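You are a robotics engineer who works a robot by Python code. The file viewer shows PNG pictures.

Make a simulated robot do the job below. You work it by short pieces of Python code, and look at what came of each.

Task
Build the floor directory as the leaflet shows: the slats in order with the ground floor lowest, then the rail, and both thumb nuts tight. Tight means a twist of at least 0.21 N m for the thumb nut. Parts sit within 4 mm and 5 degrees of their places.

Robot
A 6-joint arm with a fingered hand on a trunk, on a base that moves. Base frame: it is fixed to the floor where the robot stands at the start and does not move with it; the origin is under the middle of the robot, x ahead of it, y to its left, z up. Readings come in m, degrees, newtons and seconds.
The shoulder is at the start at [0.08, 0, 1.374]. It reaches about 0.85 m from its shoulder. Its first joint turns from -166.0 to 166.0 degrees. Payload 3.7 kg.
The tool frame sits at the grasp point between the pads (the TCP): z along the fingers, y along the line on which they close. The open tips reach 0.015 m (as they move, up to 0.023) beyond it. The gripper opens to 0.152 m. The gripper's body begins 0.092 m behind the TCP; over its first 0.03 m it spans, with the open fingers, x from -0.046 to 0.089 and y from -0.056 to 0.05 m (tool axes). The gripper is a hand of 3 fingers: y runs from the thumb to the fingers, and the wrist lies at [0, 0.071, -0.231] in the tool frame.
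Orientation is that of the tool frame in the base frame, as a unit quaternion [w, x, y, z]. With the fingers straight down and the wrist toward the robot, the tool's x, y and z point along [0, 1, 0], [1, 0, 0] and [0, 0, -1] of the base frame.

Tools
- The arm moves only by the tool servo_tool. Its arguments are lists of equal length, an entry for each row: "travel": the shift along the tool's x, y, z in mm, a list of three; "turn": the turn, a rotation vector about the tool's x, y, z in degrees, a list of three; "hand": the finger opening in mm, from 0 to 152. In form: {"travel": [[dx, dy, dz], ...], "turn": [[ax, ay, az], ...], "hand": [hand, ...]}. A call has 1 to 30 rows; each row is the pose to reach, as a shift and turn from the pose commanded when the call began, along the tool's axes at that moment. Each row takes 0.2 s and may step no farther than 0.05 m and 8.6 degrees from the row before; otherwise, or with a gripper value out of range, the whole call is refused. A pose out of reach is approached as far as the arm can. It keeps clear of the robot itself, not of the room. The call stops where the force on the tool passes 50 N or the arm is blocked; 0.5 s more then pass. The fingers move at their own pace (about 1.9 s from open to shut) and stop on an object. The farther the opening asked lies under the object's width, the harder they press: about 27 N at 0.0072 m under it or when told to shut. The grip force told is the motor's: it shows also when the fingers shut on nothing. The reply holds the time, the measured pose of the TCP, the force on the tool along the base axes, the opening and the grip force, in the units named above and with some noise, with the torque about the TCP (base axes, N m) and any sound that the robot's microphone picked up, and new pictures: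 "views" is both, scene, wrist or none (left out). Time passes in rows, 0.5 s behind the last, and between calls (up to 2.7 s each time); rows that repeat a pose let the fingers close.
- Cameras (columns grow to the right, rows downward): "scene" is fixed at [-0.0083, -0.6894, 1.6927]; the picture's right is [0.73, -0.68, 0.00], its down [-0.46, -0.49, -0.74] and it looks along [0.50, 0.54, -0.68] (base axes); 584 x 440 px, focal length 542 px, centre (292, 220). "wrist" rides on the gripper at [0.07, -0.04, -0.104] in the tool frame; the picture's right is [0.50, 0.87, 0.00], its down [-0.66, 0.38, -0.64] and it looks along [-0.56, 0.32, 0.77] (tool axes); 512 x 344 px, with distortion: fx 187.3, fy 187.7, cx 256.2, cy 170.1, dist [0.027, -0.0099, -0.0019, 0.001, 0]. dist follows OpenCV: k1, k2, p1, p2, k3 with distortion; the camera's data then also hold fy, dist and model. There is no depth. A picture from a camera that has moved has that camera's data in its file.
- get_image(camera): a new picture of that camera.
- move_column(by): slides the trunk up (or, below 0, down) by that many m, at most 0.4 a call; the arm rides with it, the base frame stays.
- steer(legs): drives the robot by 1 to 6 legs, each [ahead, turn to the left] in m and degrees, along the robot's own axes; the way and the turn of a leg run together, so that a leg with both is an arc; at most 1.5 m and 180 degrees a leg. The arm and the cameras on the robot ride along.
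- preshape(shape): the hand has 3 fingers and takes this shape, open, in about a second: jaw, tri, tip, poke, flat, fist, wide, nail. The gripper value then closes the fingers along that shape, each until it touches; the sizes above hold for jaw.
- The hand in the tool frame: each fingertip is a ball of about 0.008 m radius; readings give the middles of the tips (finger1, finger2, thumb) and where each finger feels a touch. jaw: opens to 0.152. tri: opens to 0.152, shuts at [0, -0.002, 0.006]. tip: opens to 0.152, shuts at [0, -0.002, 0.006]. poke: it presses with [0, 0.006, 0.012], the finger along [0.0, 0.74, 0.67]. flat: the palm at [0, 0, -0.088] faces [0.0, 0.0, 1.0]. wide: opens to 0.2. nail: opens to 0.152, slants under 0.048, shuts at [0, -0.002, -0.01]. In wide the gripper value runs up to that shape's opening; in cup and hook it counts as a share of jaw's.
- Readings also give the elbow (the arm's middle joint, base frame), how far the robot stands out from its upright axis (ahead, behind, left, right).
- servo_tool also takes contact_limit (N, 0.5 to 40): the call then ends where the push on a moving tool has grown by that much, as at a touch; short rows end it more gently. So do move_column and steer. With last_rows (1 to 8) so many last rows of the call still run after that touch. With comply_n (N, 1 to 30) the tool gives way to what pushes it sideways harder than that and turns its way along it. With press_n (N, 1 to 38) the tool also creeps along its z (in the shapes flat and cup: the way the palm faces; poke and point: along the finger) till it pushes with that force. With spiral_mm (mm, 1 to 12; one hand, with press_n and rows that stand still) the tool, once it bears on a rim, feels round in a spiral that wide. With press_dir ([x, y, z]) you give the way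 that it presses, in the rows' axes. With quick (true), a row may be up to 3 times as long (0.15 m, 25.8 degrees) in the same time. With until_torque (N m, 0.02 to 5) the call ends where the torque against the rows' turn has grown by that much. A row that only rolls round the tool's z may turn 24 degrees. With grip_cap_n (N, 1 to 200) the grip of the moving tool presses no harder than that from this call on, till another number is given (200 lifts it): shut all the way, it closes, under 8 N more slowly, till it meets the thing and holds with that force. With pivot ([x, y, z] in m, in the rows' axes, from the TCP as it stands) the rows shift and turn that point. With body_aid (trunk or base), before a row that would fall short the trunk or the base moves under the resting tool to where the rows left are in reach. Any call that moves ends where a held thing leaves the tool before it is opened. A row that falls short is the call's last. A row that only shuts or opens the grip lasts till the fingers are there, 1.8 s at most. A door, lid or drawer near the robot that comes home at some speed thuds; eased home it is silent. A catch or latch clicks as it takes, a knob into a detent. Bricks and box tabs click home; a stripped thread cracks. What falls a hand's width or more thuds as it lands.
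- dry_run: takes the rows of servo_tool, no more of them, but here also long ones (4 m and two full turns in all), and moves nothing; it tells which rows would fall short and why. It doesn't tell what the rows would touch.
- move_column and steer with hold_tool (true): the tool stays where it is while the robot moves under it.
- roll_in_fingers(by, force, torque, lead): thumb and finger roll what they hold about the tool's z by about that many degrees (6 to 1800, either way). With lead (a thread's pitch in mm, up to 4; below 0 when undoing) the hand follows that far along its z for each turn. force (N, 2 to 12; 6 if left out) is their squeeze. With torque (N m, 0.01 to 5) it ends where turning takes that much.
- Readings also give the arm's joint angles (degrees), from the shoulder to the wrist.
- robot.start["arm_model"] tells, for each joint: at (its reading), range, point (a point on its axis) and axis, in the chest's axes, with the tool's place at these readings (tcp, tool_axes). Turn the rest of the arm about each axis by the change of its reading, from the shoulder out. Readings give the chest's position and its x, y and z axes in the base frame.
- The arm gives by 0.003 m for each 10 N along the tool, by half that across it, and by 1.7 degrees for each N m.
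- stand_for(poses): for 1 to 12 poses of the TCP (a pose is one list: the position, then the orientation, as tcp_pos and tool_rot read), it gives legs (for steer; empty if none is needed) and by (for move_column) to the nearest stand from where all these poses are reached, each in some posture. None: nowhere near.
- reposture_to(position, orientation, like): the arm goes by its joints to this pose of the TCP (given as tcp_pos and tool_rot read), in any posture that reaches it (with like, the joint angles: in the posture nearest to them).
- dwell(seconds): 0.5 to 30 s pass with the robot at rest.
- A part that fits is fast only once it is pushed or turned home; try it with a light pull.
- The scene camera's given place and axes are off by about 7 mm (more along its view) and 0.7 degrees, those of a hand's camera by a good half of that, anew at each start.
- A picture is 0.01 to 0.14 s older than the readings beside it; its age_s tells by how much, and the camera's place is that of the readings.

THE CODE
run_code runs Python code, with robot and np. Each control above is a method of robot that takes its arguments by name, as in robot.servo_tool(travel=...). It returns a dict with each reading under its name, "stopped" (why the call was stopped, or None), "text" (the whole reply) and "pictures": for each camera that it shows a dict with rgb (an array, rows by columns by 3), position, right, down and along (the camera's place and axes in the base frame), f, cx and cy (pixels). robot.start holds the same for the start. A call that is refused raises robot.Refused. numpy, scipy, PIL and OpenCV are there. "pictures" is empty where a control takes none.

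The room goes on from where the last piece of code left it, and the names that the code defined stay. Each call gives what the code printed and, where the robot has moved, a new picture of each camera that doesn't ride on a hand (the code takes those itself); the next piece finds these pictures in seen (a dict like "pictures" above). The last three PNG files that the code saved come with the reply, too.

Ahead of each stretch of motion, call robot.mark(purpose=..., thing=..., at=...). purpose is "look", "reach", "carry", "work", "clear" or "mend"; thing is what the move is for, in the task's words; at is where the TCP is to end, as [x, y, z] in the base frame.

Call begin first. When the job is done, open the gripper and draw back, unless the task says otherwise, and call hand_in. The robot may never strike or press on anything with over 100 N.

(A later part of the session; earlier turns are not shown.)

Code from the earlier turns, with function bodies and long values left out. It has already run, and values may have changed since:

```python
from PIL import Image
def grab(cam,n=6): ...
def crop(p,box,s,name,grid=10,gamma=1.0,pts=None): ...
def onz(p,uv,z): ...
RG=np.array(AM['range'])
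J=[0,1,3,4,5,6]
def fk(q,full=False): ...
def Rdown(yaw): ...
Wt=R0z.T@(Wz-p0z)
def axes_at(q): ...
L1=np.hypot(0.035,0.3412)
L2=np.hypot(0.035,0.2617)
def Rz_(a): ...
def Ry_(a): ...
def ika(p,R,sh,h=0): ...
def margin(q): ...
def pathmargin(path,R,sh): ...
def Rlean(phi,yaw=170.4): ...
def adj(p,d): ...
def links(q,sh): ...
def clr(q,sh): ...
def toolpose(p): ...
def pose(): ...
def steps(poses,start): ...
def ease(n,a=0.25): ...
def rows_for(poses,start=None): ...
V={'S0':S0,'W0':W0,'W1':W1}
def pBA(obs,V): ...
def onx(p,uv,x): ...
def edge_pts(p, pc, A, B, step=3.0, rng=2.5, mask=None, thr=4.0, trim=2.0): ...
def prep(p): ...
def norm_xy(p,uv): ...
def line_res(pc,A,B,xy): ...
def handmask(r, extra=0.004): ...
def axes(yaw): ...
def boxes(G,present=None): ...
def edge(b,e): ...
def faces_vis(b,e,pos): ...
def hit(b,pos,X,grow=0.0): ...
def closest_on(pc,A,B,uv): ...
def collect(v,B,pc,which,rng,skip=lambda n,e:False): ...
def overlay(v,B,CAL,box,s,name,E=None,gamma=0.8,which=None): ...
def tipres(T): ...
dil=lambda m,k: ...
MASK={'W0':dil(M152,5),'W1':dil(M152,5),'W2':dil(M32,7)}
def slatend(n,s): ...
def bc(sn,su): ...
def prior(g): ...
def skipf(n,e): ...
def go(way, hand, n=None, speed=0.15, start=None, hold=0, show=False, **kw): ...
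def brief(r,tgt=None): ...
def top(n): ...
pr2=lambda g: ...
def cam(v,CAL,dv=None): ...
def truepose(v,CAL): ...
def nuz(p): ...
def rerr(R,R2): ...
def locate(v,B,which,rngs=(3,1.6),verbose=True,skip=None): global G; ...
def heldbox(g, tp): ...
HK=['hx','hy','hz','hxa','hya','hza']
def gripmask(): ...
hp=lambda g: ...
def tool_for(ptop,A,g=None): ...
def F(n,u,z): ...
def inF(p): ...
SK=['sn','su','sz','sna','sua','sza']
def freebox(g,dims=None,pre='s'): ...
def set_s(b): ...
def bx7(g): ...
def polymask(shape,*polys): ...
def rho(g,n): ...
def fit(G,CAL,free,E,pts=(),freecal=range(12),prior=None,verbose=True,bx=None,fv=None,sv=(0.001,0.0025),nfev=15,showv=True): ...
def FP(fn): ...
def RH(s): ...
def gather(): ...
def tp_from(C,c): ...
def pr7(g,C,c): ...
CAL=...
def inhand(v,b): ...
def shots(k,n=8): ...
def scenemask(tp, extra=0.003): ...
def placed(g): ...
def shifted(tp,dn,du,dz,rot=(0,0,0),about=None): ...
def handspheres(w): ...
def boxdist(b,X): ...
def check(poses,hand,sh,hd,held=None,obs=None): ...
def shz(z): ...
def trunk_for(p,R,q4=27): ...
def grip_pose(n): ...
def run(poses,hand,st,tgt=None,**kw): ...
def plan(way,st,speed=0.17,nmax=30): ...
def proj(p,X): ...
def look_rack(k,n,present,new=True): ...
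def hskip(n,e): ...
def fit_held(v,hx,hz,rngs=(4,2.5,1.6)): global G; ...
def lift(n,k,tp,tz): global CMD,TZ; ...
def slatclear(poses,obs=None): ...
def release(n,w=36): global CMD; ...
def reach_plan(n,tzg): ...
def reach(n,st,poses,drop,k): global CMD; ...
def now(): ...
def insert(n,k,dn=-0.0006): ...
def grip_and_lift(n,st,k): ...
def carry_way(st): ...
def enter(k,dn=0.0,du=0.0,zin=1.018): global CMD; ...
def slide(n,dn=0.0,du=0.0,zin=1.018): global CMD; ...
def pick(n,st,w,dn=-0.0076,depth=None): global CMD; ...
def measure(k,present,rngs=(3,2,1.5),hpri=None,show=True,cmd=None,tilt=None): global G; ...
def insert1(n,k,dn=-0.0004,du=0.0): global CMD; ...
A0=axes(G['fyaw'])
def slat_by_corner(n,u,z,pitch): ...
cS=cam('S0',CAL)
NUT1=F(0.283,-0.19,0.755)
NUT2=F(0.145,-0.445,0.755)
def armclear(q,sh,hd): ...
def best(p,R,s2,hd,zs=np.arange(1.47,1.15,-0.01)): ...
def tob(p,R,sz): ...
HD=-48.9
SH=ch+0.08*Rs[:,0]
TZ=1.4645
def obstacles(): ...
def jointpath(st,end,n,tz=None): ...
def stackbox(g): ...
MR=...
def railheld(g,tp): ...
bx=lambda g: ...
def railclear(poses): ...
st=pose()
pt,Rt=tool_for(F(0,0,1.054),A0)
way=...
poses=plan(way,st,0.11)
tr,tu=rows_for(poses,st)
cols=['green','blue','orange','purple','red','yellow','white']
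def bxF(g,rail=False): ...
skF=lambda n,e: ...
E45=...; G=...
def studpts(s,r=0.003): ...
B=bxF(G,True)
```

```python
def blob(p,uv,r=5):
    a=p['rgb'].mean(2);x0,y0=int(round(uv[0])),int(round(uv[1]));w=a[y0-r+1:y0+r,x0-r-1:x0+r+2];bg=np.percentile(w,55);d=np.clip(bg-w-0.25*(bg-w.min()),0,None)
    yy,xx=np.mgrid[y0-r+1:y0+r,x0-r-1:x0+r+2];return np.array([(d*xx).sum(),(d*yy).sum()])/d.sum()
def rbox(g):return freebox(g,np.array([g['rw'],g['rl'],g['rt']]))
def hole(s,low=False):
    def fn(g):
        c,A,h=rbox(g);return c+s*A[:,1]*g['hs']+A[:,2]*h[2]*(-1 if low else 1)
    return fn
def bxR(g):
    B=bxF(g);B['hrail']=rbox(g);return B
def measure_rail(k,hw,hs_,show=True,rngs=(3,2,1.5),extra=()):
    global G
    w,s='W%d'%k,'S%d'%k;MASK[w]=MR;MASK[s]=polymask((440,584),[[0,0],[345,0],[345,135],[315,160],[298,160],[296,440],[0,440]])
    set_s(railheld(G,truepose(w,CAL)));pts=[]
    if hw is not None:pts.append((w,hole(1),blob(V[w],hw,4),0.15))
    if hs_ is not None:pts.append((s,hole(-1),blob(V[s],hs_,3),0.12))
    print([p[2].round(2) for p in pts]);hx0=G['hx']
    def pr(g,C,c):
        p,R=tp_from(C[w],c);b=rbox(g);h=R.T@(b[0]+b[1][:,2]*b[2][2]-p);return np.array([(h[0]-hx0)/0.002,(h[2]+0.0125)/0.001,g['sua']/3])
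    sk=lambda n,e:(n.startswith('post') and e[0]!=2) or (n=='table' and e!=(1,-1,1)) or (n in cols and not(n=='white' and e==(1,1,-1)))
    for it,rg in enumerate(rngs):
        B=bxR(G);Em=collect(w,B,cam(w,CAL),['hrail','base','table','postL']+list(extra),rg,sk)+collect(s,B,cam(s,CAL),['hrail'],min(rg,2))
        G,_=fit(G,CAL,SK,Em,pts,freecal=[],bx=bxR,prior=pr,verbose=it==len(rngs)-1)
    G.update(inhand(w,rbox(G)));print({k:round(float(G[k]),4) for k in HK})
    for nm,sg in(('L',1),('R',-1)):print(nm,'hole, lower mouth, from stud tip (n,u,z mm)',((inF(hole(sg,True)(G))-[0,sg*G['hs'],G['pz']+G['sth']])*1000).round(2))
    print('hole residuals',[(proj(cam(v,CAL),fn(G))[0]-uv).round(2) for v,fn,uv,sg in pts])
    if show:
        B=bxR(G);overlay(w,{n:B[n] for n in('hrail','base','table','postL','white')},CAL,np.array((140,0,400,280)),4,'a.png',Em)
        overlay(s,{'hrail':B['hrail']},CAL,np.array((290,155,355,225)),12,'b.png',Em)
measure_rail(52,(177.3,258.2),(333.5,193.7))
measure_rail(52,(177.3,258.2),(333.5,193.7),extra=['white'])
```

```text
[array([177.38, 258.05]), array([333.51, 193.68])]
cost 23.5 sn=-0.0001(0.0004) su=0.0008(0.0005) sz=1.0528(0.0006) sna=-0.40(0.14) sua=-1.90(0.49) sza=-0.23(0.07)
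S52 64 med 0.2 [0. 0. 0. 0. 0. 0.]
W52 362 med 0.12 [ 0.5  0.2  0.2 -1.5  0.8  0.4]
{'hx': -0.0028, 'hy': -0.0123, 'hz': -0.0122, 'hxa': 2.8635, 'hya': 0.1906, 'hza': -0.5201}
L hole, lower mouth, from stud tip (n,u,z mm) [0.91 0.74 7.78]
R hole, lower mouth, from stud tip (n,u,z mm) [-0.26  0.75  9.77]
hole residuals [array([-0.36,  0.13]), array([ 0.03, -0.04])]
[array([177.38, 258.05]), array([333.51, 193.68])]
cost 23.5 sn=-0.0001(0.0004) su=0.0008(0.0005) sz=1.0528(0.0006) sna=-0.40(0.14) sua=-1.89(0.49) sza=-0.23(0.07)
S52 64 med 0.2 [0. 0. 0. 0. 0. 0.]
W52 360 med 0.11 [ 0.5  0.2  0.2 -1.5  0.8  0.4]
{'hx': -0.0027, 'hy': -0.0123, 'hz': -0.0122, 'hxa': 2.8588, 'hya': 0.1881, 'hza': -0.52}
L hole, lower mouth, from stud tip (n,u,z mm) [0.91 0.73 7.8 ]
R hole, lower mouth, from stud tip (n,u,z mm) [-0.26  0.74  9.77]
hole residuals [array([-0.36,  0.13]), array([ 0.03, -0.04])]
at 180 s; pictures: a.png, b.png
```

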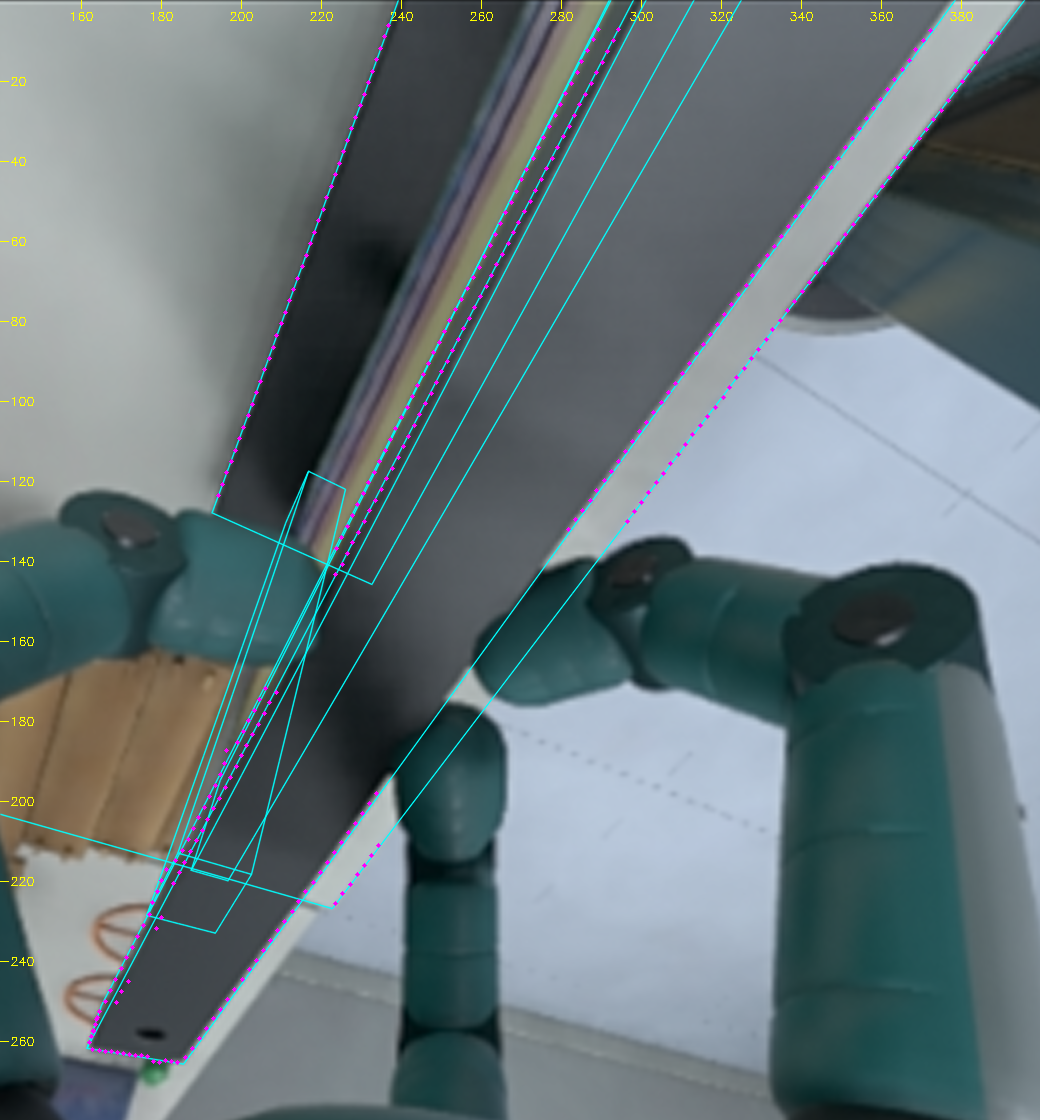

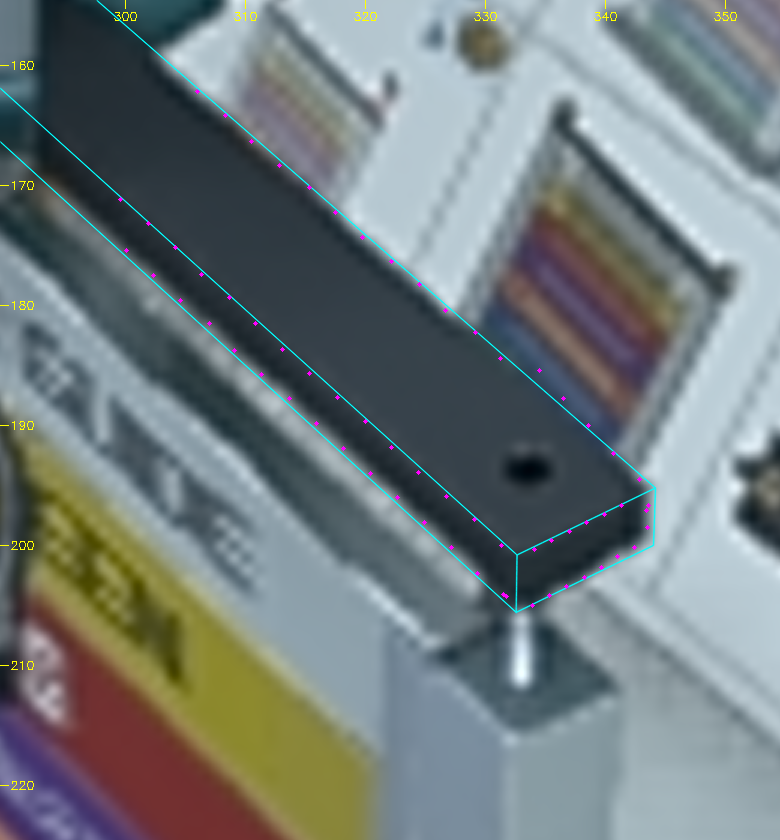

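```python
G['hxa']=2.2
st=truepose('W52',CAL);ztip=G['pz']+G['sth']
tgt=tool_for(F(0.0001,0,ztip+G['rt']+0.001),A0)
r=go([tgt],0,n=4,start=st,contact_limit=3)
shots(53,8)
c_=cam('S53',CAL);set_s(railheld(G,truepose('W53',CAL)))
measure_rail(53,(177.3,258.2),proj(c_,hole(-1)(G))[0])
```

```text
t 181.8 stop None F [-0.3, 0.0, -1.1] M [0.0, 0.01, 0.0] w 0.0334 ff 13.7 tips [[0.0112, 0.0072, -0.0115], [-0.0127, 0.0077, -0.0126], [-0.0001, -0.031, -0.0113]] q [-98.0, 21.7, 0.0, 99.7, -32.3, -98.1, -132.1] trunk 1.4643
  > touch: [[0.0092, -0.0004, -0.006], [-0.0111, 0.0007, -0.0078], [0.0009, -0.0267, -0.0094]]
  pose [ 0.5704 -0.0489  1.0349] read [0.5692, -0.0477, 1.0341] err mm (n,u,z) [ 1.44 -0.86  1.65] rot [ 0.01 -0.13  0.12]
[array([177.36, 258.04]), array([334.09, 196.76])]
cost 20.3 sn=0.0006(0.0004) su=0.0001(0.0005) sz=1.0461(0.0005) sna=-0.01(0.14) sua=-0.96(0.48) sza=0.10(0.07)
S53 67 med 0.23 [0. 0. 0. 0. 0. 0.]
W53 358 med 0.1 [ 0.6  0.1  0.8 -0.7 -0.4  0.2]
{'hx': -0.0034, 'hy': -0.0122, 'hz': -0.0121, 'hxa': 3.0414, 'hya': 0.2485, 'hza': -0.5342}
L hole, lower mouth, from stud tip (n,u,z mm) [0.56 0.09 2.06]
R hole, lower mouth, from stud tip (n,u,z mm) [1.08 0.1  2.14]
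hole residuals [array([-0.35,  0.16]), array([ 0.17, -0.04])]
at 182 s; pictures: scene, a.png, b.png
```

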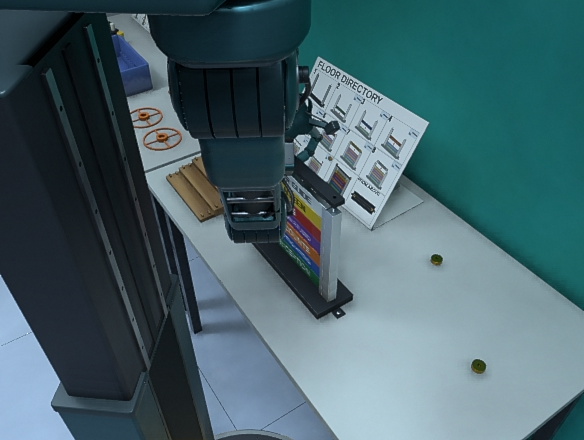

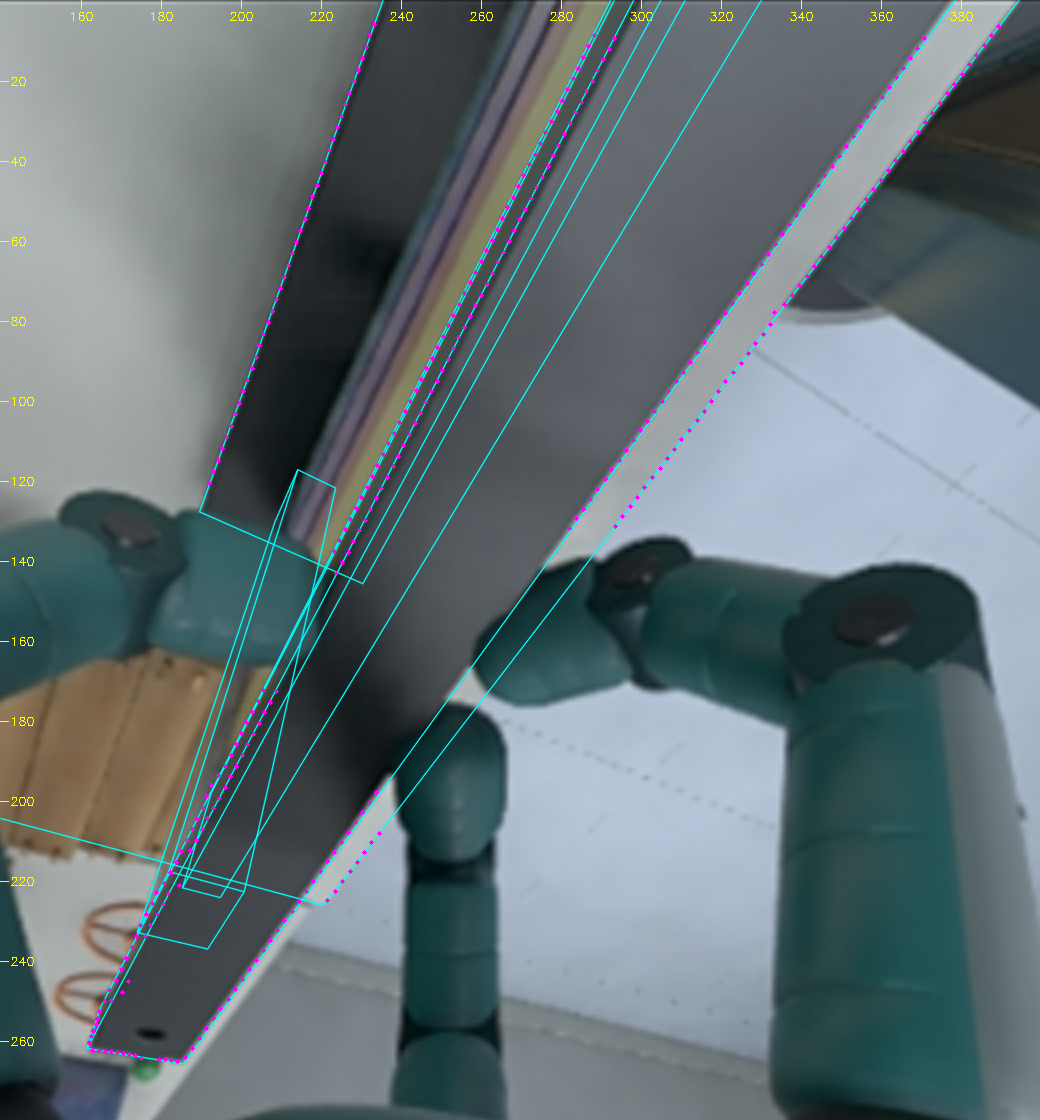

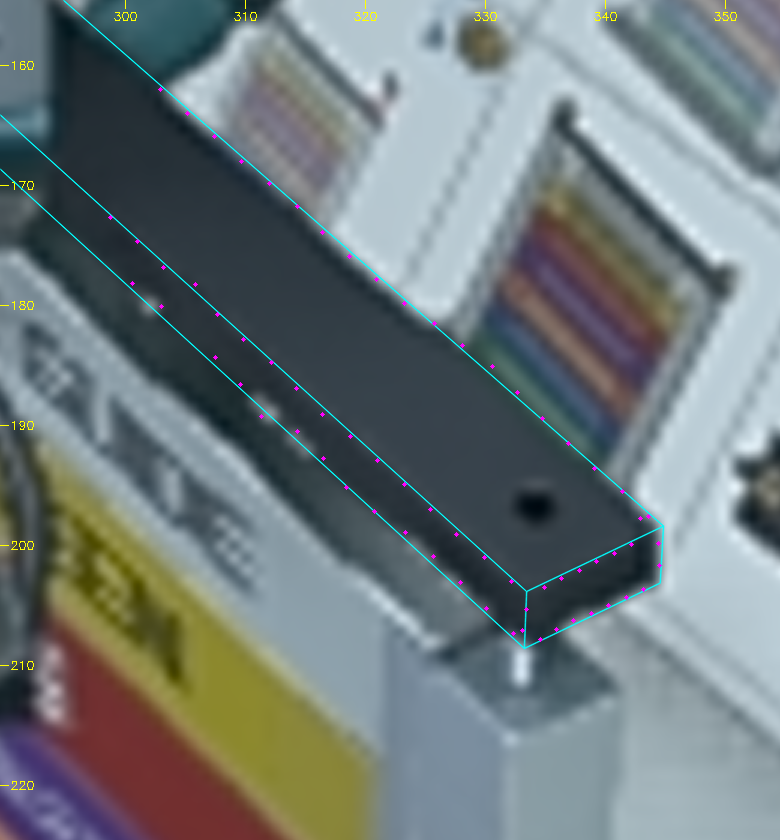

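```python
crop(V['W53'],(0,0,512,344),2.5,'a.png',grid=40);crop(V['S53'],(0,0,584,440),2,'b.png',grid=40)
print(CAL, G)
```

```text
[-0.0057  0.0031 -0.007  -0.0074 -0.0018  0.0101  0.0031  0.0013 -0.0019  0.0045 -0.0036  0.0006] {'L': np.float64(0.2577107913957685), 'T': np.float64(0.011220029493272455), 'H': 0.036, 'fx': np.float64(0.5821006624646055), 'fy': np.float64(-0.04740642903944312), 'fyaw': np.float64(9.882849715024765), 'bz': 0.758, 'bl': np.float64(0.3375066444117648), 'bw': np.float64(0.09859437340341629), 'bt': np.float64(0.018222230597765968), 'pin': np.float64(0.11930200542952156), 'pout': np.float64(0.1547273878024077), 'pw': np.float64(0.02176371786751838), 'pz': np.float64(1.012230175858842), 'rx': np.float64(0.42031912859585296), 'ry': np.float64(-0.17006374106989955), 'ryaw': np.float64(9.91709913736685), 'rz': np.float64(0.7510454341379759), 'rl': np.float64(0.3140876572325265), 'rw': np.float64(0.026103064565048437), 'rt': np.float64(0.011649859994924901), 'hs': np.float64(0.142296197722574), 'purplex': np.float64(0.5458749500559031), 'purpley': np.float64(0.32255043021158974), 'purplez': np.float64(0.7866073153586134), 'purplea': np.float64(9.85866287355666), 'bluex': np.float64(0.5869990680087787), 'bluey': np.float64(0.31547387742406396), 'bluez': np.float64(0.7988280882803815), 'bluea': np.float64(9.887739084196733), 'whitex': np.float64(0.6283508102986085), 'whitey': np.float64(0.308488365823567), 'whitez': np.float64(0.8109625891118032), 'whitea': np.float64(9.879260480432933), 'redx': np.float64(0.6695397336517497), 'redy': np.float64(0.3012208135223861), 'redz': np.float64(0.8228931395334094), 'reda': np.float64(9.88559987174456), 'greenx': np.float64(0.7108081879497372), 'greeny': np.float64(0.29391536046091987), 'greenz': np.float64(0.8347830975512982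), 'greena': np.float64(9.875484838213), 'yellowx': np.float64(0.7520636511133161), 'yellowy': np.float64(0.2866755867566204), 'yellowz': np.float64(0.8466656490927027), 'yellowa': np.float64(9.878883143916442), 'orangex': np.float64(0.7932529303519523), 'orangey': np.float64(0.27916070585847624), 'orangez': np.float64(0.8585169756351697), 'orangea': np.float64(9.801989449838729), 'hx': np.float64(-0.0033830845761052566), 'hy': np.float64(-0.012246227189825928), 'hz': np.float64(-0.012079335782650386), 'hxa': np.float64(3.041436519202344), 'hya': np.float64(0.2485045804314565), 'hza': np.float64(-0.5342351033647204), 'sn': np.float64(0.0006210820868679021), 'su': np.float64(9.796901820335855e-05), 'sz': np.float64(1.0460902561897847), 'sna': np.float64(-0.014421654887661364), 'sua': np.float64(-0.9620895052832668), 'sza': np.float64(0.10465383032113115), 'rs': np.float64(0.0003396036969739719), 'rp': np.float64(0.000822921511421515), 'rb': np.float64(0.0008348577328795454), 'gb': np.float64(0.13443225982494592), 'sth': np.float64(0.02011460289746129), 'pgreenn': 0.0, 'pgreena': 0.0, 'pgreenu': 0.0, 'pbluen': 0.0, 'pbluea': 0.0, 'pblueu': 0.0, 'porangen': 0.0, 'porangea': 0.0, 'porangeu': 0.0, 'ppurplen': 0.0, 'ppurplea': 0.0, 'ppurpleu': 0.0, 'predn': 0.0, 'preda': 0.0, 'predu': 0.0, 'pyellown': 0.0, 'pyellowa': 0.0, 'pyellowu': 0.0, 'pwhiten': np.float64(-0.0006639462479416278), 'pwhitea': np.float64(-0.013885648705473921), 'pwhiteu': np.float64(-3.285092181037853e-07), 'ten': np.float64(-0.16935912017942284), 'tea': np.float64(-0.015039942178245827)}
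at 182 s; pictures: a.png, b.png
```

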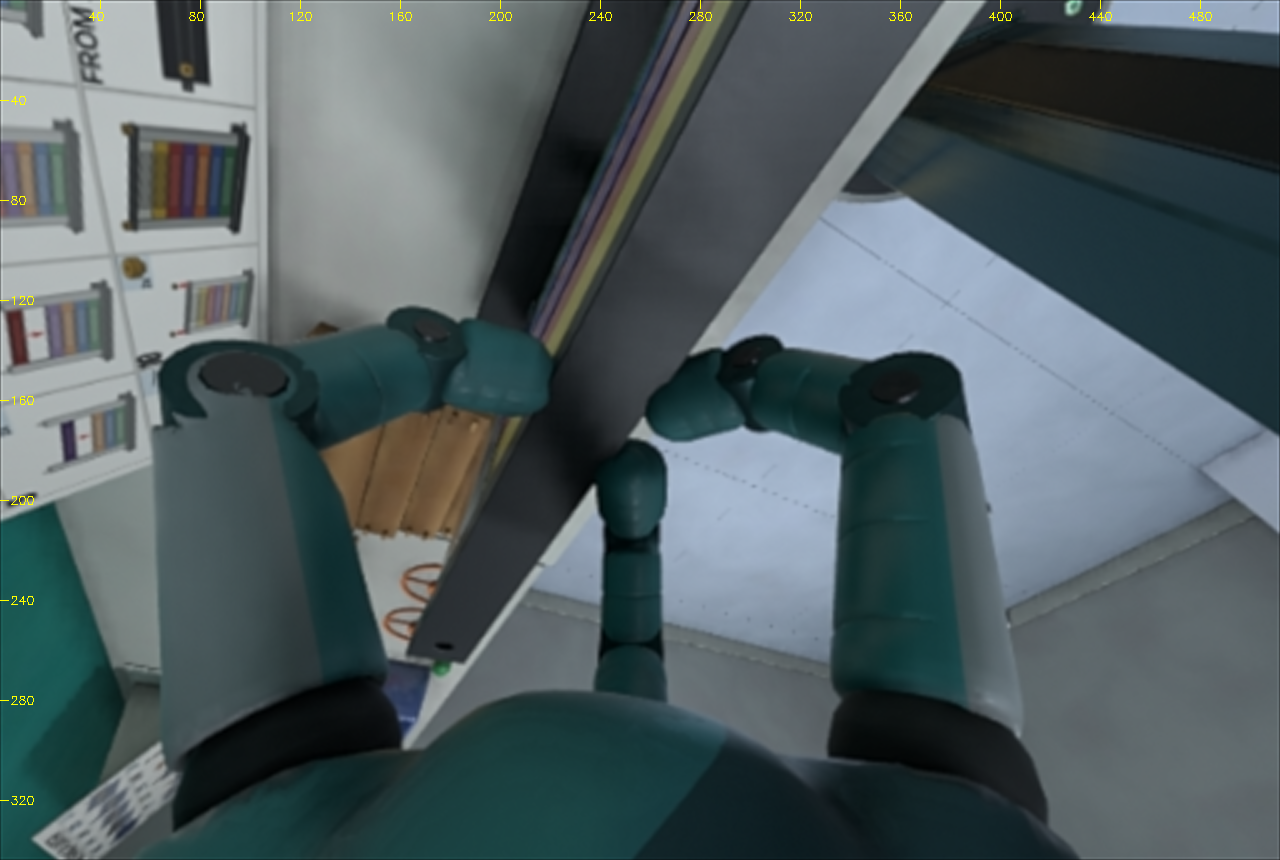

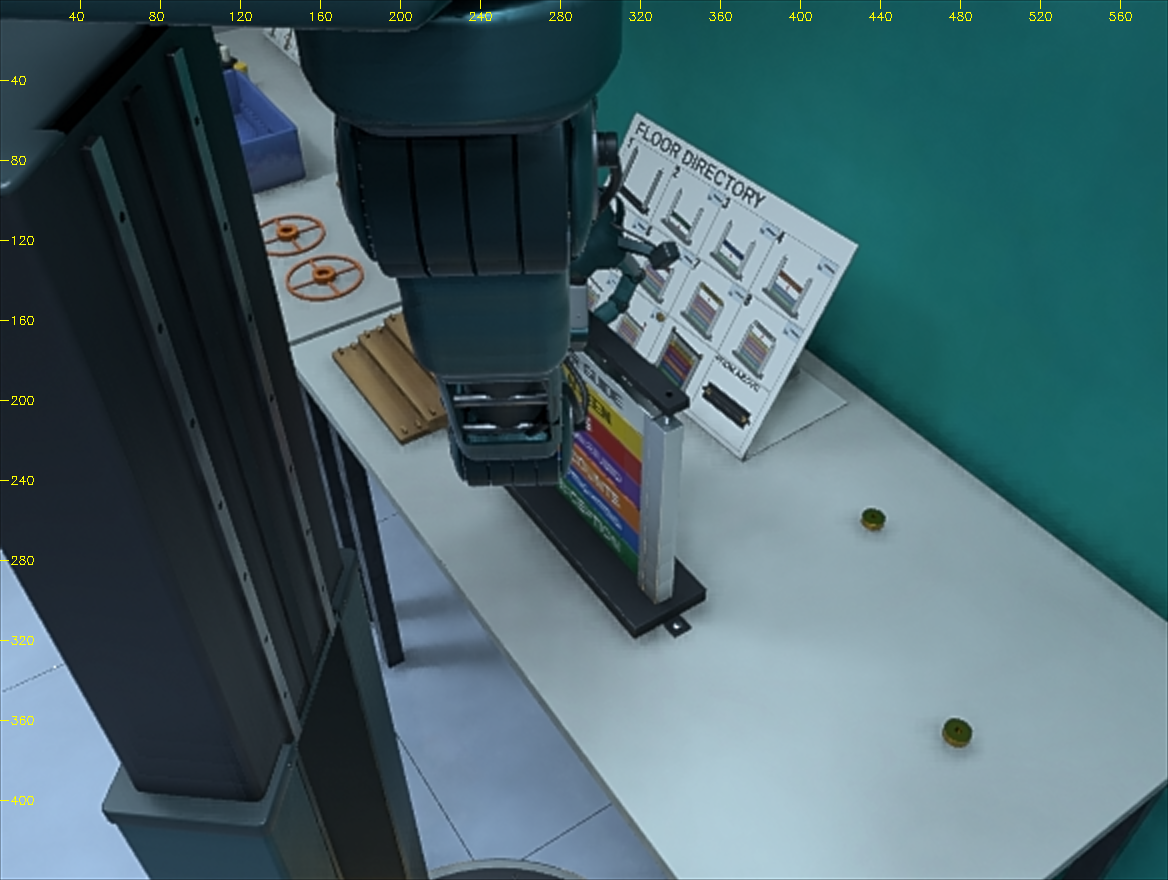

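```python
st=truepose('W53',CAL)
robot.mark(purpose='carry',thing='rail',at=[round(float(x),4) for x in shifted(st,-0.0006,0,-0.022)[0]])
poses=[shifted(st,-0.0006,0,-0.0007),shifted(st,-0.0006,0,-0.0025),shifted(st,-0.0006,0,-0.0045),shifted(st,-0.0006,0,-0.007),shifted(st,-0.0006,0,-0.0095)]
r=run(poses,[0]*5,st,contact_limit=4)
shots(54)
crop(V['W54'],(130,0,410,290),4,'a.png',grid=20,gamma=0.8);crop(V['S54'],(280,140,360,230),11,'b.png',grid=10,gamma=0.7)
print(inF(truepose('W54',CAL)[0]),inF(st[0]))
```

```text
t 183.2 stop None F [-0.3, 0.0, -0.7] M [0.01, 0.01, 0.02] w 0.0334 ff 14.0 tips [[0.0112, 0.0072, -0.0115], [-0.0127, 0.0077, -0.0126], [-0.0001, -0.031, -0.0113]] q [-98.2, 20.9, 0.0, 98.7, -32.2, -96.7, -131.0] trunk 1.4643
  > touch: [[0.0097, 0.0004, -0.006], [-0.0104, -0.0002, -0.0078], [0.0002, -0.0262, -0.0098]]
  pose [ 0.5692 -0.0477  1.0246] read [0.5678, -0.0475, 1.0247] err mm (n,u,z) [-0.01  0.68 -0.31] rot [-0.12 -0.15  0.02]
[-0.0127 -0.0025  1.0246] [-0.0121 -0.0031  1.0345]
at 183 s; pictures: scene, a.png, b.png
```

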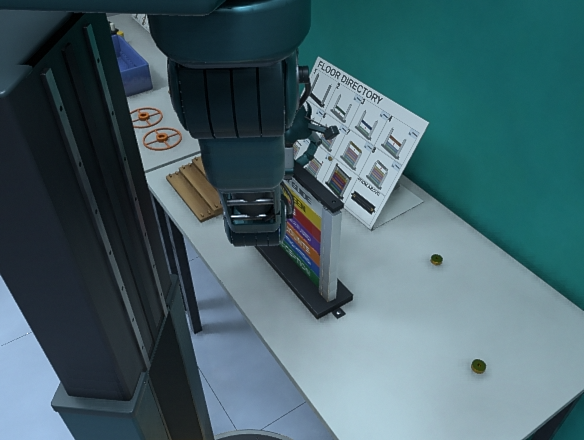

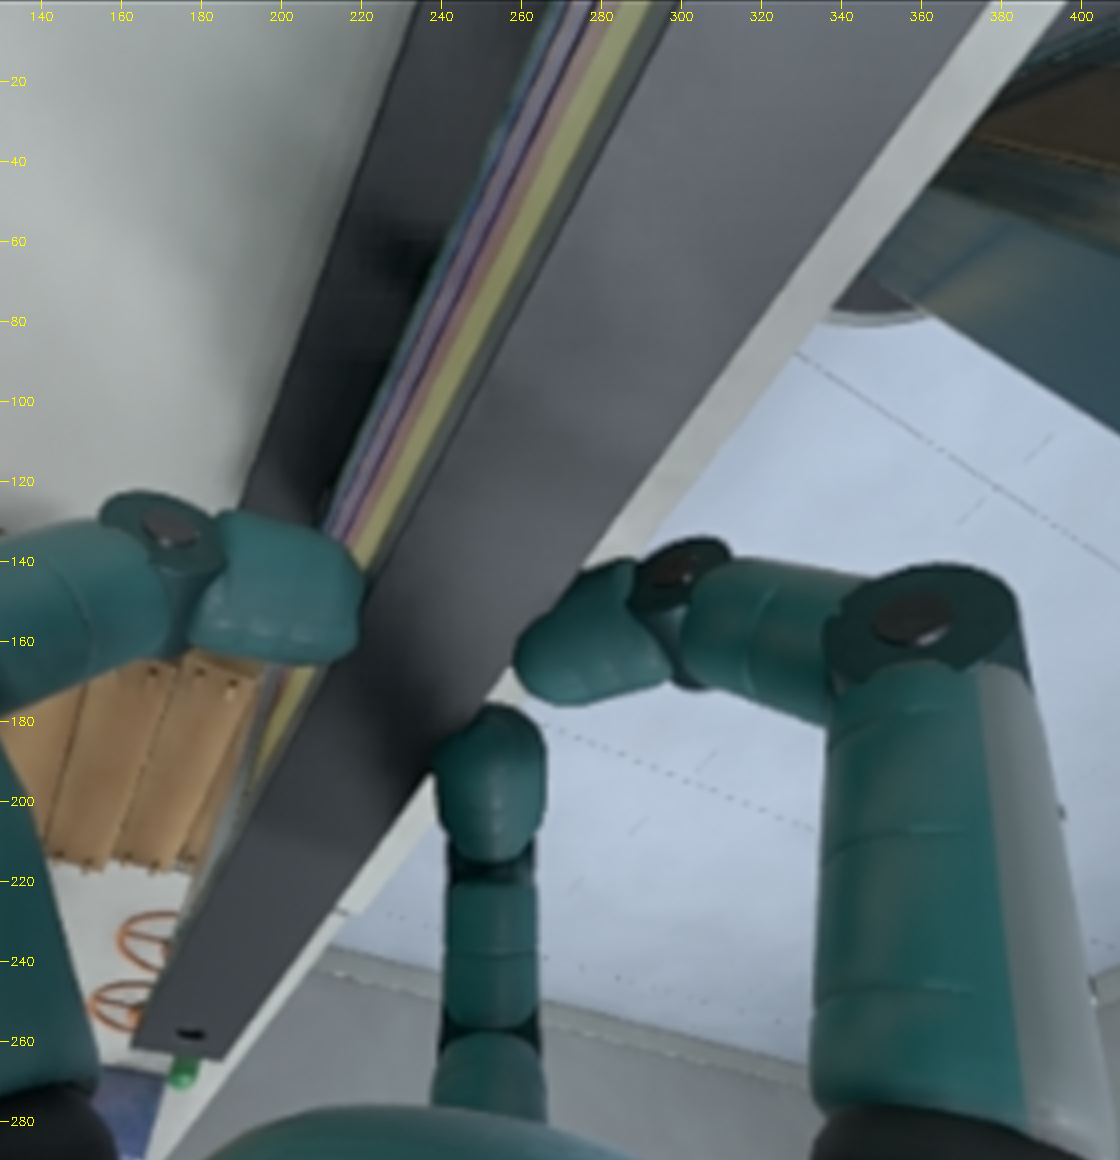

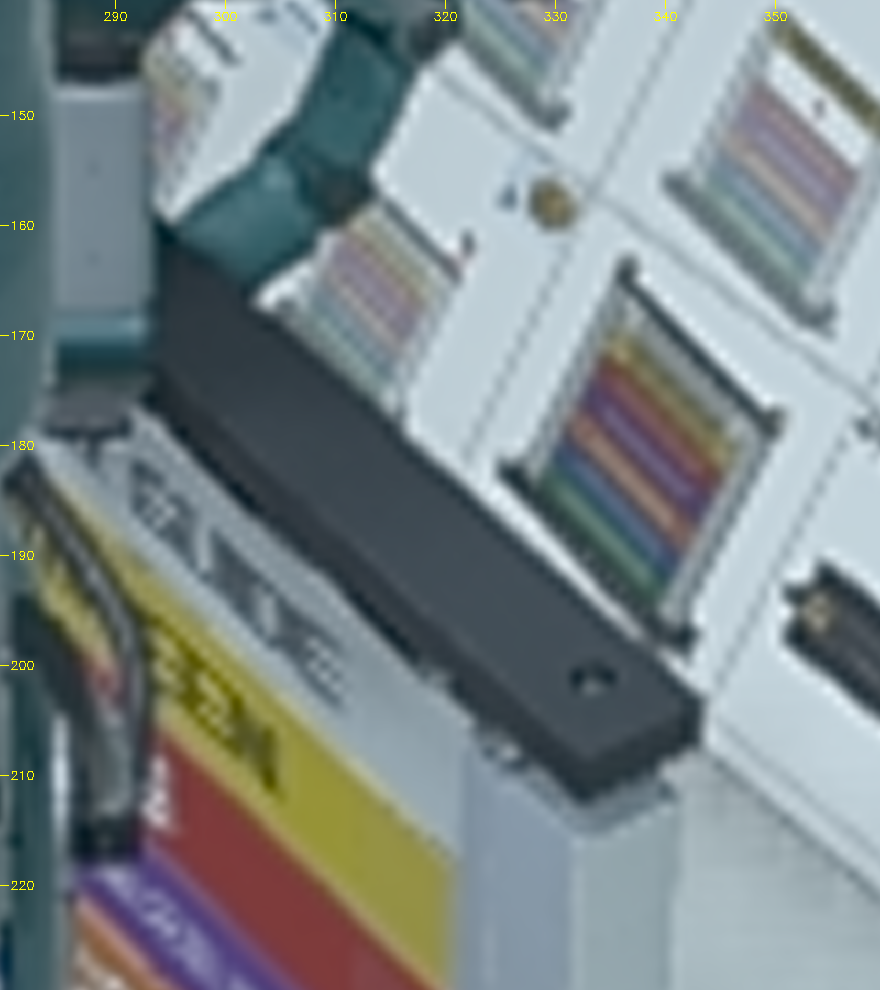

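```python
st=truepose('W54',CAL)
poses=[shifted(st,0,-0.0003,-d) for d in (0.004,0.008,0.011,0.0128,0.014,0.015)]
r=run(poses,[0]*6,st,contact_limit=4)
shots(55)
crop(V['W55'],(130,0,410,290),4,'a.png',grid=20,gamma=0.8);crop(V['S55'],(280,140,360,230),11,'b.png',grid=10,gamma=0.7)
print(inF(truepose('W55',CAL)[0]),inF(st[0]))
```

```text
t 185.4 stop stopped in row 6: the force on the tool changed by as much as was asked; the commanded pose now lies on the row's line, as far along as the tool got F [1.2, -0.8, 1.3] M [0.01, 0.02, 0.04] w 0.0334 ff 14.7 tips [[0.0112, 0.0072, -0.0115], [-0.0127, 0.0077, -0.0126], [-0.0001, -0.031, -0.0113]] q [-98.1, 20.2, 0.0, 97.1, -32.1, -94.7, -129.9] trunk 1.4643
  > touch: [[0.0106, -0.0007, -0.0065], [-0.0105, -0.0005, -0.0083], [0.0007, -0.0265, -0.0096]]
  > stopped in row 6: the force on the tool changed by as much as was asked; the commanded pose now lies on the row's line, as far along as the tool got
  pose [ 0.5693 -0.0492  1.0131] read [0.5687, -0.0476, 1.0128] err mm (n,u,z) [ 0.37 -1.19  3.49] rot [-0.01  0.14  0.11]
[-0.0123 -0.004   1.0131] [-0.0127 -0.0025  1.0246]
at 185 s; pictures: scene, a.png, b.png
```

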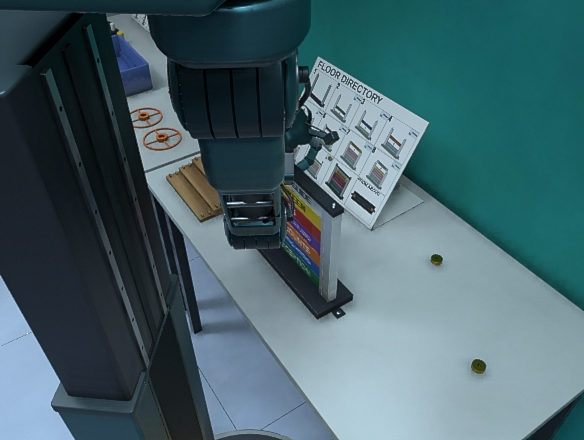

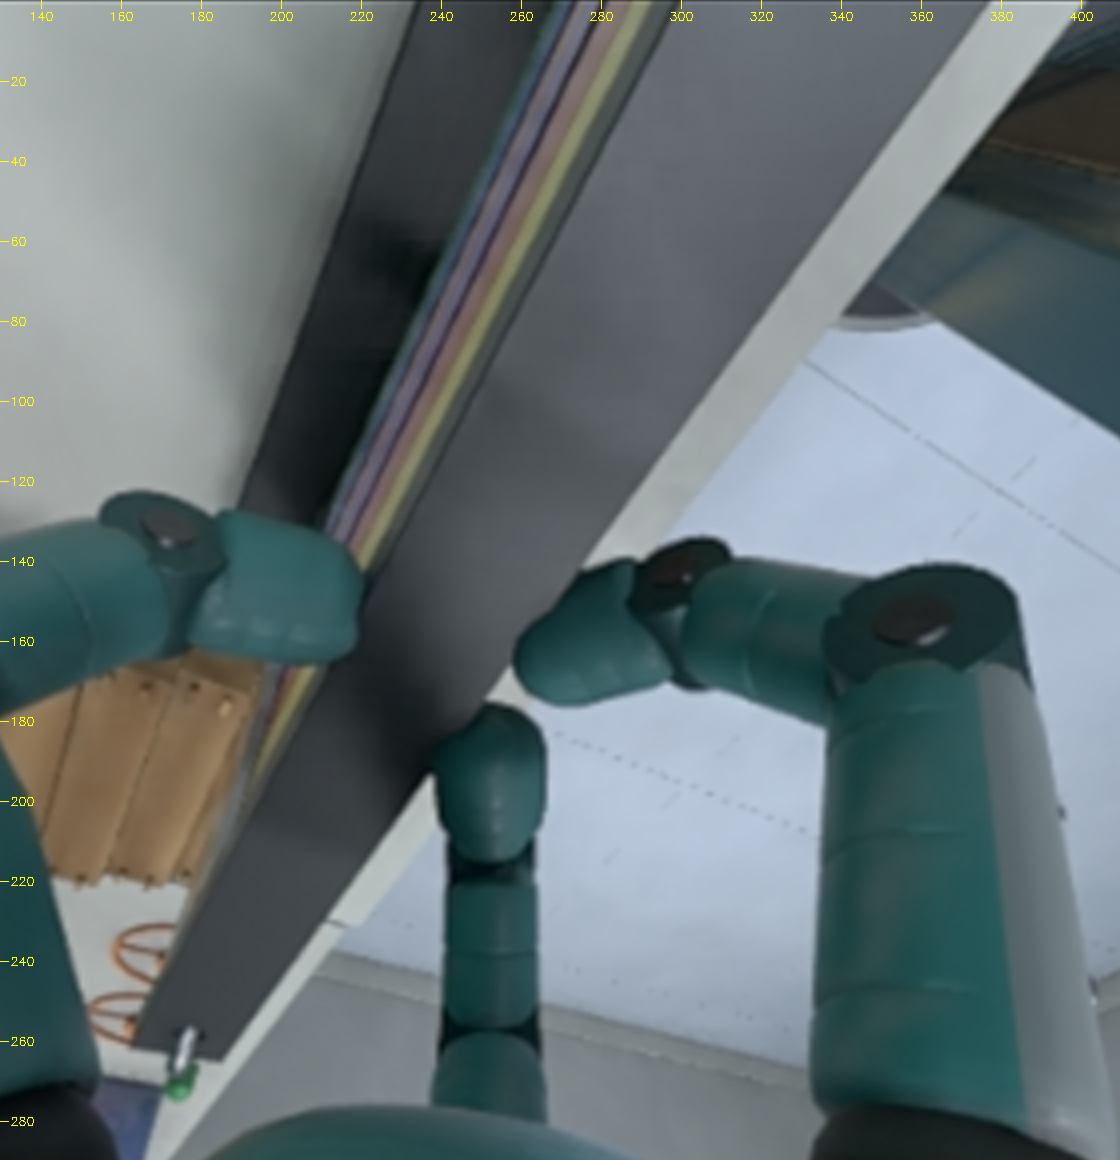

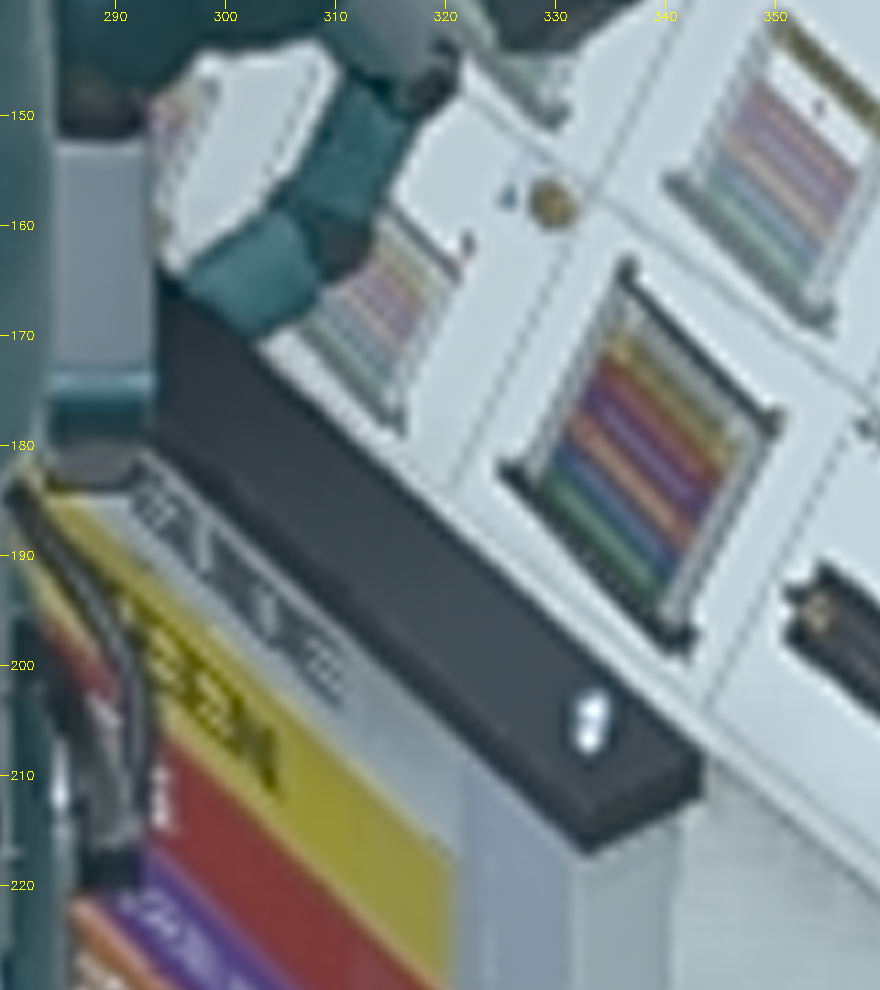

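```python
Sx=grab('scene',24)
a=crop(Sx,(422,245,452,275),16,'a.png',grid=5,gamma=0.7)
b=crop(Sx,(464,351,494,381),16,'a.png',grid=5,gamma=0.7)
Image.fromarray(np.concatenate([a,b],1)).save('a.png')
crop(V['W55'],(0,0,110,200),6,'b.png',grid=20,gamma=0.9)
print(NUT1,NUT2,inF(NUT1),inF(NUT2))
print([k for k in V])
```

```text
[ 0.8283 -0.2832  0.755 ] [ 0.6486 -0.5107  0.755 ] [ 0.283 -0.19   0.755] [ 0.145 -0.445  0.755]
['S0', 'W0', 'W1', 'W2', 'W3', 'W4', 'W5', 'W6', 'S6', 'W7', 'S7', 'W8', 'S8', 'W9', 'S9', 'W10', 'S10', 'W11', 'S11', 'W12', 'W13', 'W14', 'W15', 'S15', 'W16', 'S16', 'W17', 'S17', 'W18', 'S18', 'W19', 'W20', 'W21', 'S21', 'W22', 'S22', 'W23', 'W24', 'W25', 'W26', 'S26', 'W27', 'S27', 'W28', 'W29', 'W30', 'W31', 'S31', 'W32', 'S32', 'W33', 'W34', 'W35', 'W36', 'S36', 'W37', 'S37', 'W38', 'W39', 'W40', 'W41', 'S41', 'W42', 'S42', 'W43', 'S43', 'W44', 'S44', 'W45', 'S45', 'W46', 'S46', 'W47', 'S47', 'W48', 'W49', 'W50', 'W51', 'S51', 'W52', 'S52', 'W53', 'S53', 'W54', 'S54', 'W55', 'S55']
at 185 s; pictures: a.png, b.png
```

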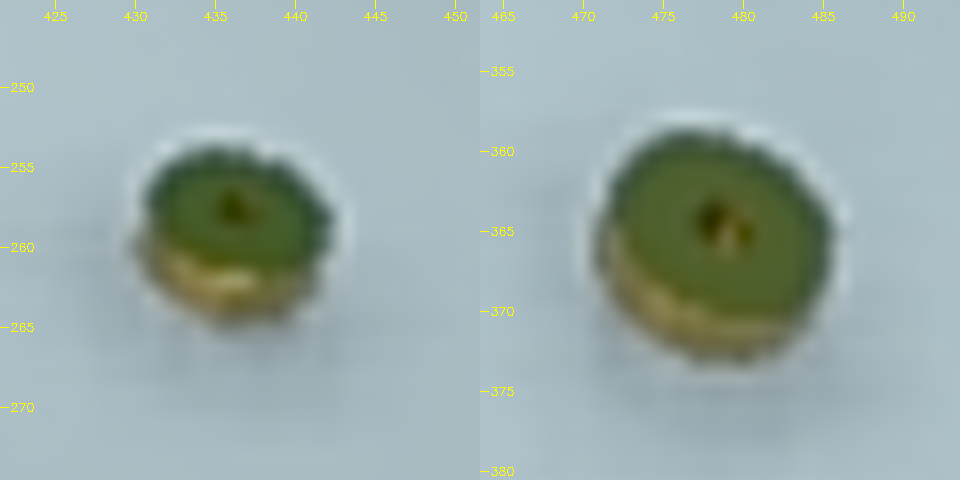

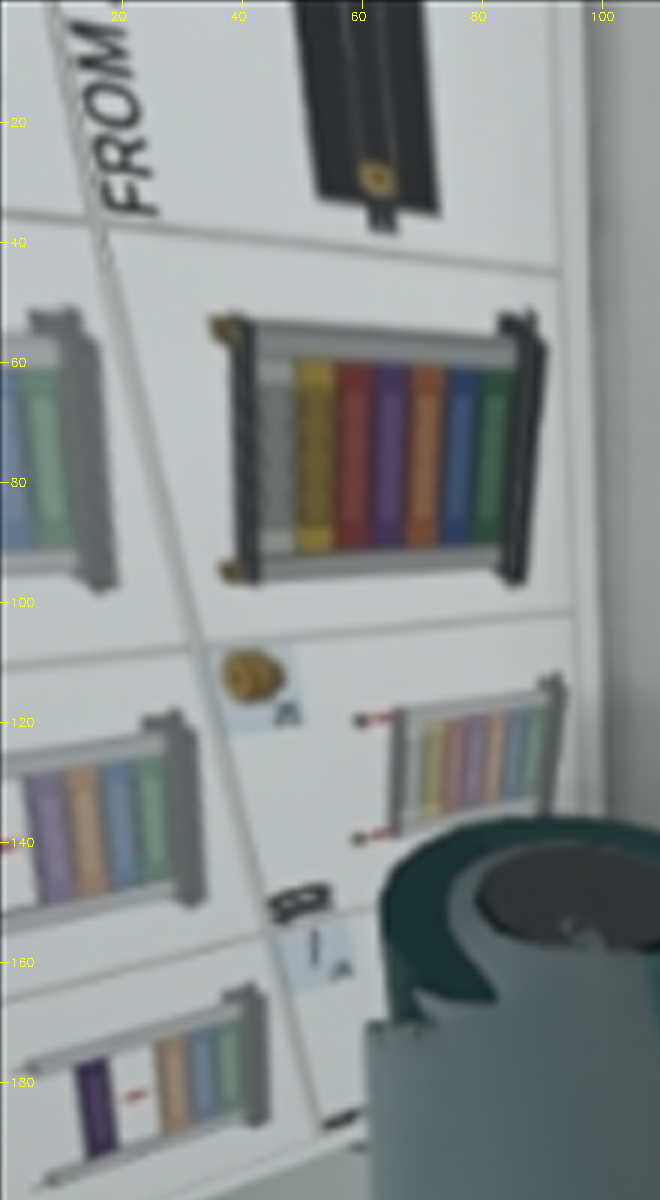

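```python
print(RG,L1,L2,Wt,SH,TZ,HD)
for psi in (130,140,150,160,170,180,190,200):
    R=Rdown(psi);p=NUT1+[0,0,0.002]
    out=[]
    for z in (1.36,1.34,1.32,1.30,1.28,1.26):
        s=ika(p,R,shz(z),HD)
        if s is None: out.append(None);continue
        out.append((z,s[0][J].round(0).tolist(),round(float(armclear(s[0],shz(z),HD)),3)))
    print(psi,[o for o in out if o][:3])
cS_=cam('S55',CAL)
print([inF(onz(cS_,uv,0.7395)).round(3) for uv in [(423,190),(500,250),(583,312)]])
```

```text
[[-164.  164.]
 [ -66.  124.]
 [   0.    0.]
 [   2.  147.]
 [-164.  164.]
 [-115.   55.]
 [-172.  172.]] 0.34299043718447897 0.2640300929818417 [ 0.0001  0.0707 -0.2305] [ 0.2446 -0.3385  0.    ] 1.4645 -48.9
130 []
140 [(1.26, [-60.0, 52.0, 25.0, -37.0, -56.0, -114.0], 0.071)]
150 [(1.28, [-59.0, 52.0, 22.0, -35.0, -46.0, -122.0], 0.077), (1.26, [-59.0, 47.0, 35.0, -31.0, -54.0, -128.0], 0.076)]
160 [(1.28, [-58.0, 47.0, 32.0, -26.0, -45.0, -139.0], 0.083), (1.26, [-58.0, 45.0, 41.0, -23.0, -52.0, -142.0], 0.083)]
170 [(1.3, [-56.0, 49.0, 22.0, -20.0, -34.0, -150.0], 0.091), (1.28, [-56.0, 45.0, 36.0, -16.0, -44.0, -155.0], 0.09), (1.26, [-56.0, 43.0, 44.0, -15.0, -50.0, -157.0], 0.09)]
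180 [(1.3, [-55.0, 47.0, 26.0, -7.0, -34.0, -169.0], 0.098), (1.28, [-55.0, 44.0, 38.0, -6.0, -42.0, -171.0], 0.098), (1.26, [-55.0, 42.0, 46.0, -5.0, -48.0, -172.0], 0.098)]
190 [(1.3, [-54.0, 47.0, 27.0, 6.0, -34.0, 171.0], 0.106), (1.28, [-54.0, 44.0, 38.0, 5.0, -42.0, 172.0], 0.106), (1.26, [-54.0, 42.0, 46.0, 5.0, -48.0, 173.0], 0.106)]
200 [(1.3, [-52.0, 49.0, 23.0, 19.0, -34.0, 151.0], 0.115), (1.28, [-52.0, 45.0, 36.0, 15.0, -43.0, 156.0], 0.114), (1.26, [-52.0, 43.0, 44.0, 14.0, -49.0, 158.0], 0.114)]
[array([0.447, 0.025, 0.74 ]), array([ 0.442, -0.248,  0.74 ]), array([ 0.444, -0.475,  0.74 ])]
at 185 s; pictures: none, as the robot has not moved
```

```python
def armpts(p,R,z):
    s=ika(p,R,shz(z),HD);q=s[0];_,_,P=fk(q,True);P=(P-[0.08,0,0])@Rz_(np.radians(HD)).T+shz(z);return q,P
for z,dz in((1.28,0.002),(1.29,0.002),(1.28,0.06),(1.30,0.06)):
    q,P=armpts(NUT1+[0,0,dz],Rdown(172),z);print(z,dz,q[J].round(0));print(np.array([inF(x) for x in P]).round(3))
    X=np.concatenate([np.linspace(P[i],P[i+1],20) for i in range(1,4)]);d=boxdist((F(0,0,0.9),A0,np.array([0.013,0.158,0.135])),X);print(d.min(),inF(X[d.argmin()]))
```

```text
1.28 0.002 [ -56.   45.   37.  -14.  -43. -158.]
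[[-0.283 -0.345  1.378]
 [-0.283 -0.345  1.28 ]
 [-0.03  -0.267  1.061]
 [ 0.044 -0.244  1.014]
 [ 0.212 -0.193  0.988]
 [ 0.257 -0.191  0.934]]
0.09169386698018733 [ 0.0402 -0.2456  1.0168]
1.29 0.002 [ -56.   46.   32.  -15.  -40. -156.]
[[-0.283 -0.345  1.388]
 [-0.283 -0.345  1.29 ]
 [-0.025 -0.265  1.078]
 [ 0.046 -0.244  1.026]
 [ 0.212 -0.193  0.988]
 [ 0.257 -0.191  0.934]]
0.09169934698793135 [ 0.0387 -0.246   1.0315]
1.28 0.06 [ -56.   42.   55.  -11.  -58. -162.]
[[-0.283 -0.345  1.378]
 [-0.283 -0.345  1.28 ]
 [-0.04  -0.27   1.049]
 [ 0.043 -0.245  1.024]
 [ 0.212 -0.193  1.046]
 [ 0.257 -0.191  0.992]]
0.09170056885154323 [ 0.039  -0.2459  1.0258]
1.3 0.06 [ -56.   42.   50.  -12.  -54. -161.]
[[-0.283 -0.345  1.398]
 [-0.283 -0.345  1.3  ]
 [-0.039 -0.27   1.071]
 [ 0.042 -0.245  1.039]
 [ 0.212 -0.193  1.046]
 [ 0.257 -0.191  0.992]]
0.09181020543528016 [ 0.0423 -0.2449  1.0388]
at 185 s; pictures: none, as the robot has not moved
```

```python
st=truepose('W55',CAL)
ZT1=1.28;R1=Rdown(172)
hov=NUT1+[0,0,0.002+0.055]
end=(hov+[0,0,TZ-ZT1],R1)
way=[(F(-0.008,-0.007,1.052),st[1]),(F(0.045,-0.045,1.075),R1),(F(0.17,-0.125,1.055),R1),end]
poses=plan(way,st,speed=0.2);hand=np.interp(np.linspace(0,1,len(poses)),[0,0.15,0.85,1],[152,140,52,52])
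check(poses[3:],hand[3:],shz(TZ),HD);print(len(poses));print(np.array([inF(p) for p,R in poses]).round(3))
tr,tu=rows_for(poses,st);print(robot.dry_run(travel=tr,turn=tu,hand=hand.tolist())['text'])
```

```text
hand clearance 0.027, arm axis to posts 0.170, joint margin 10.0
12
[[-0.012 -0.004  1.026]
 [-0.009 -0.006  1.05 ]
 [ 0.013 -0.022  1.068]
 [ 0.051 -0.049  1.075]
 [ 0.086 -0.072  1.072]
 [ 0.122 -0.095  1.066]
 [ 0.158 -0.117  1.058]
 [ 0.192 -0.138  1.048]
 [ 0.226 -0.158  1.033]
 [ 0.256 -0.175  1.015]
 [ 0.275 -0.186  1.002]
 [ 0.283 -0.19   0.996]]
every row is in reach
fingertips at the last pose, as now bent (base frame): [[0.817, -0.294, 1.008], [0.821, -0.269, 1.01], [0.857, -0.287, 1.008]]
at 185 s; pictures: scene
```

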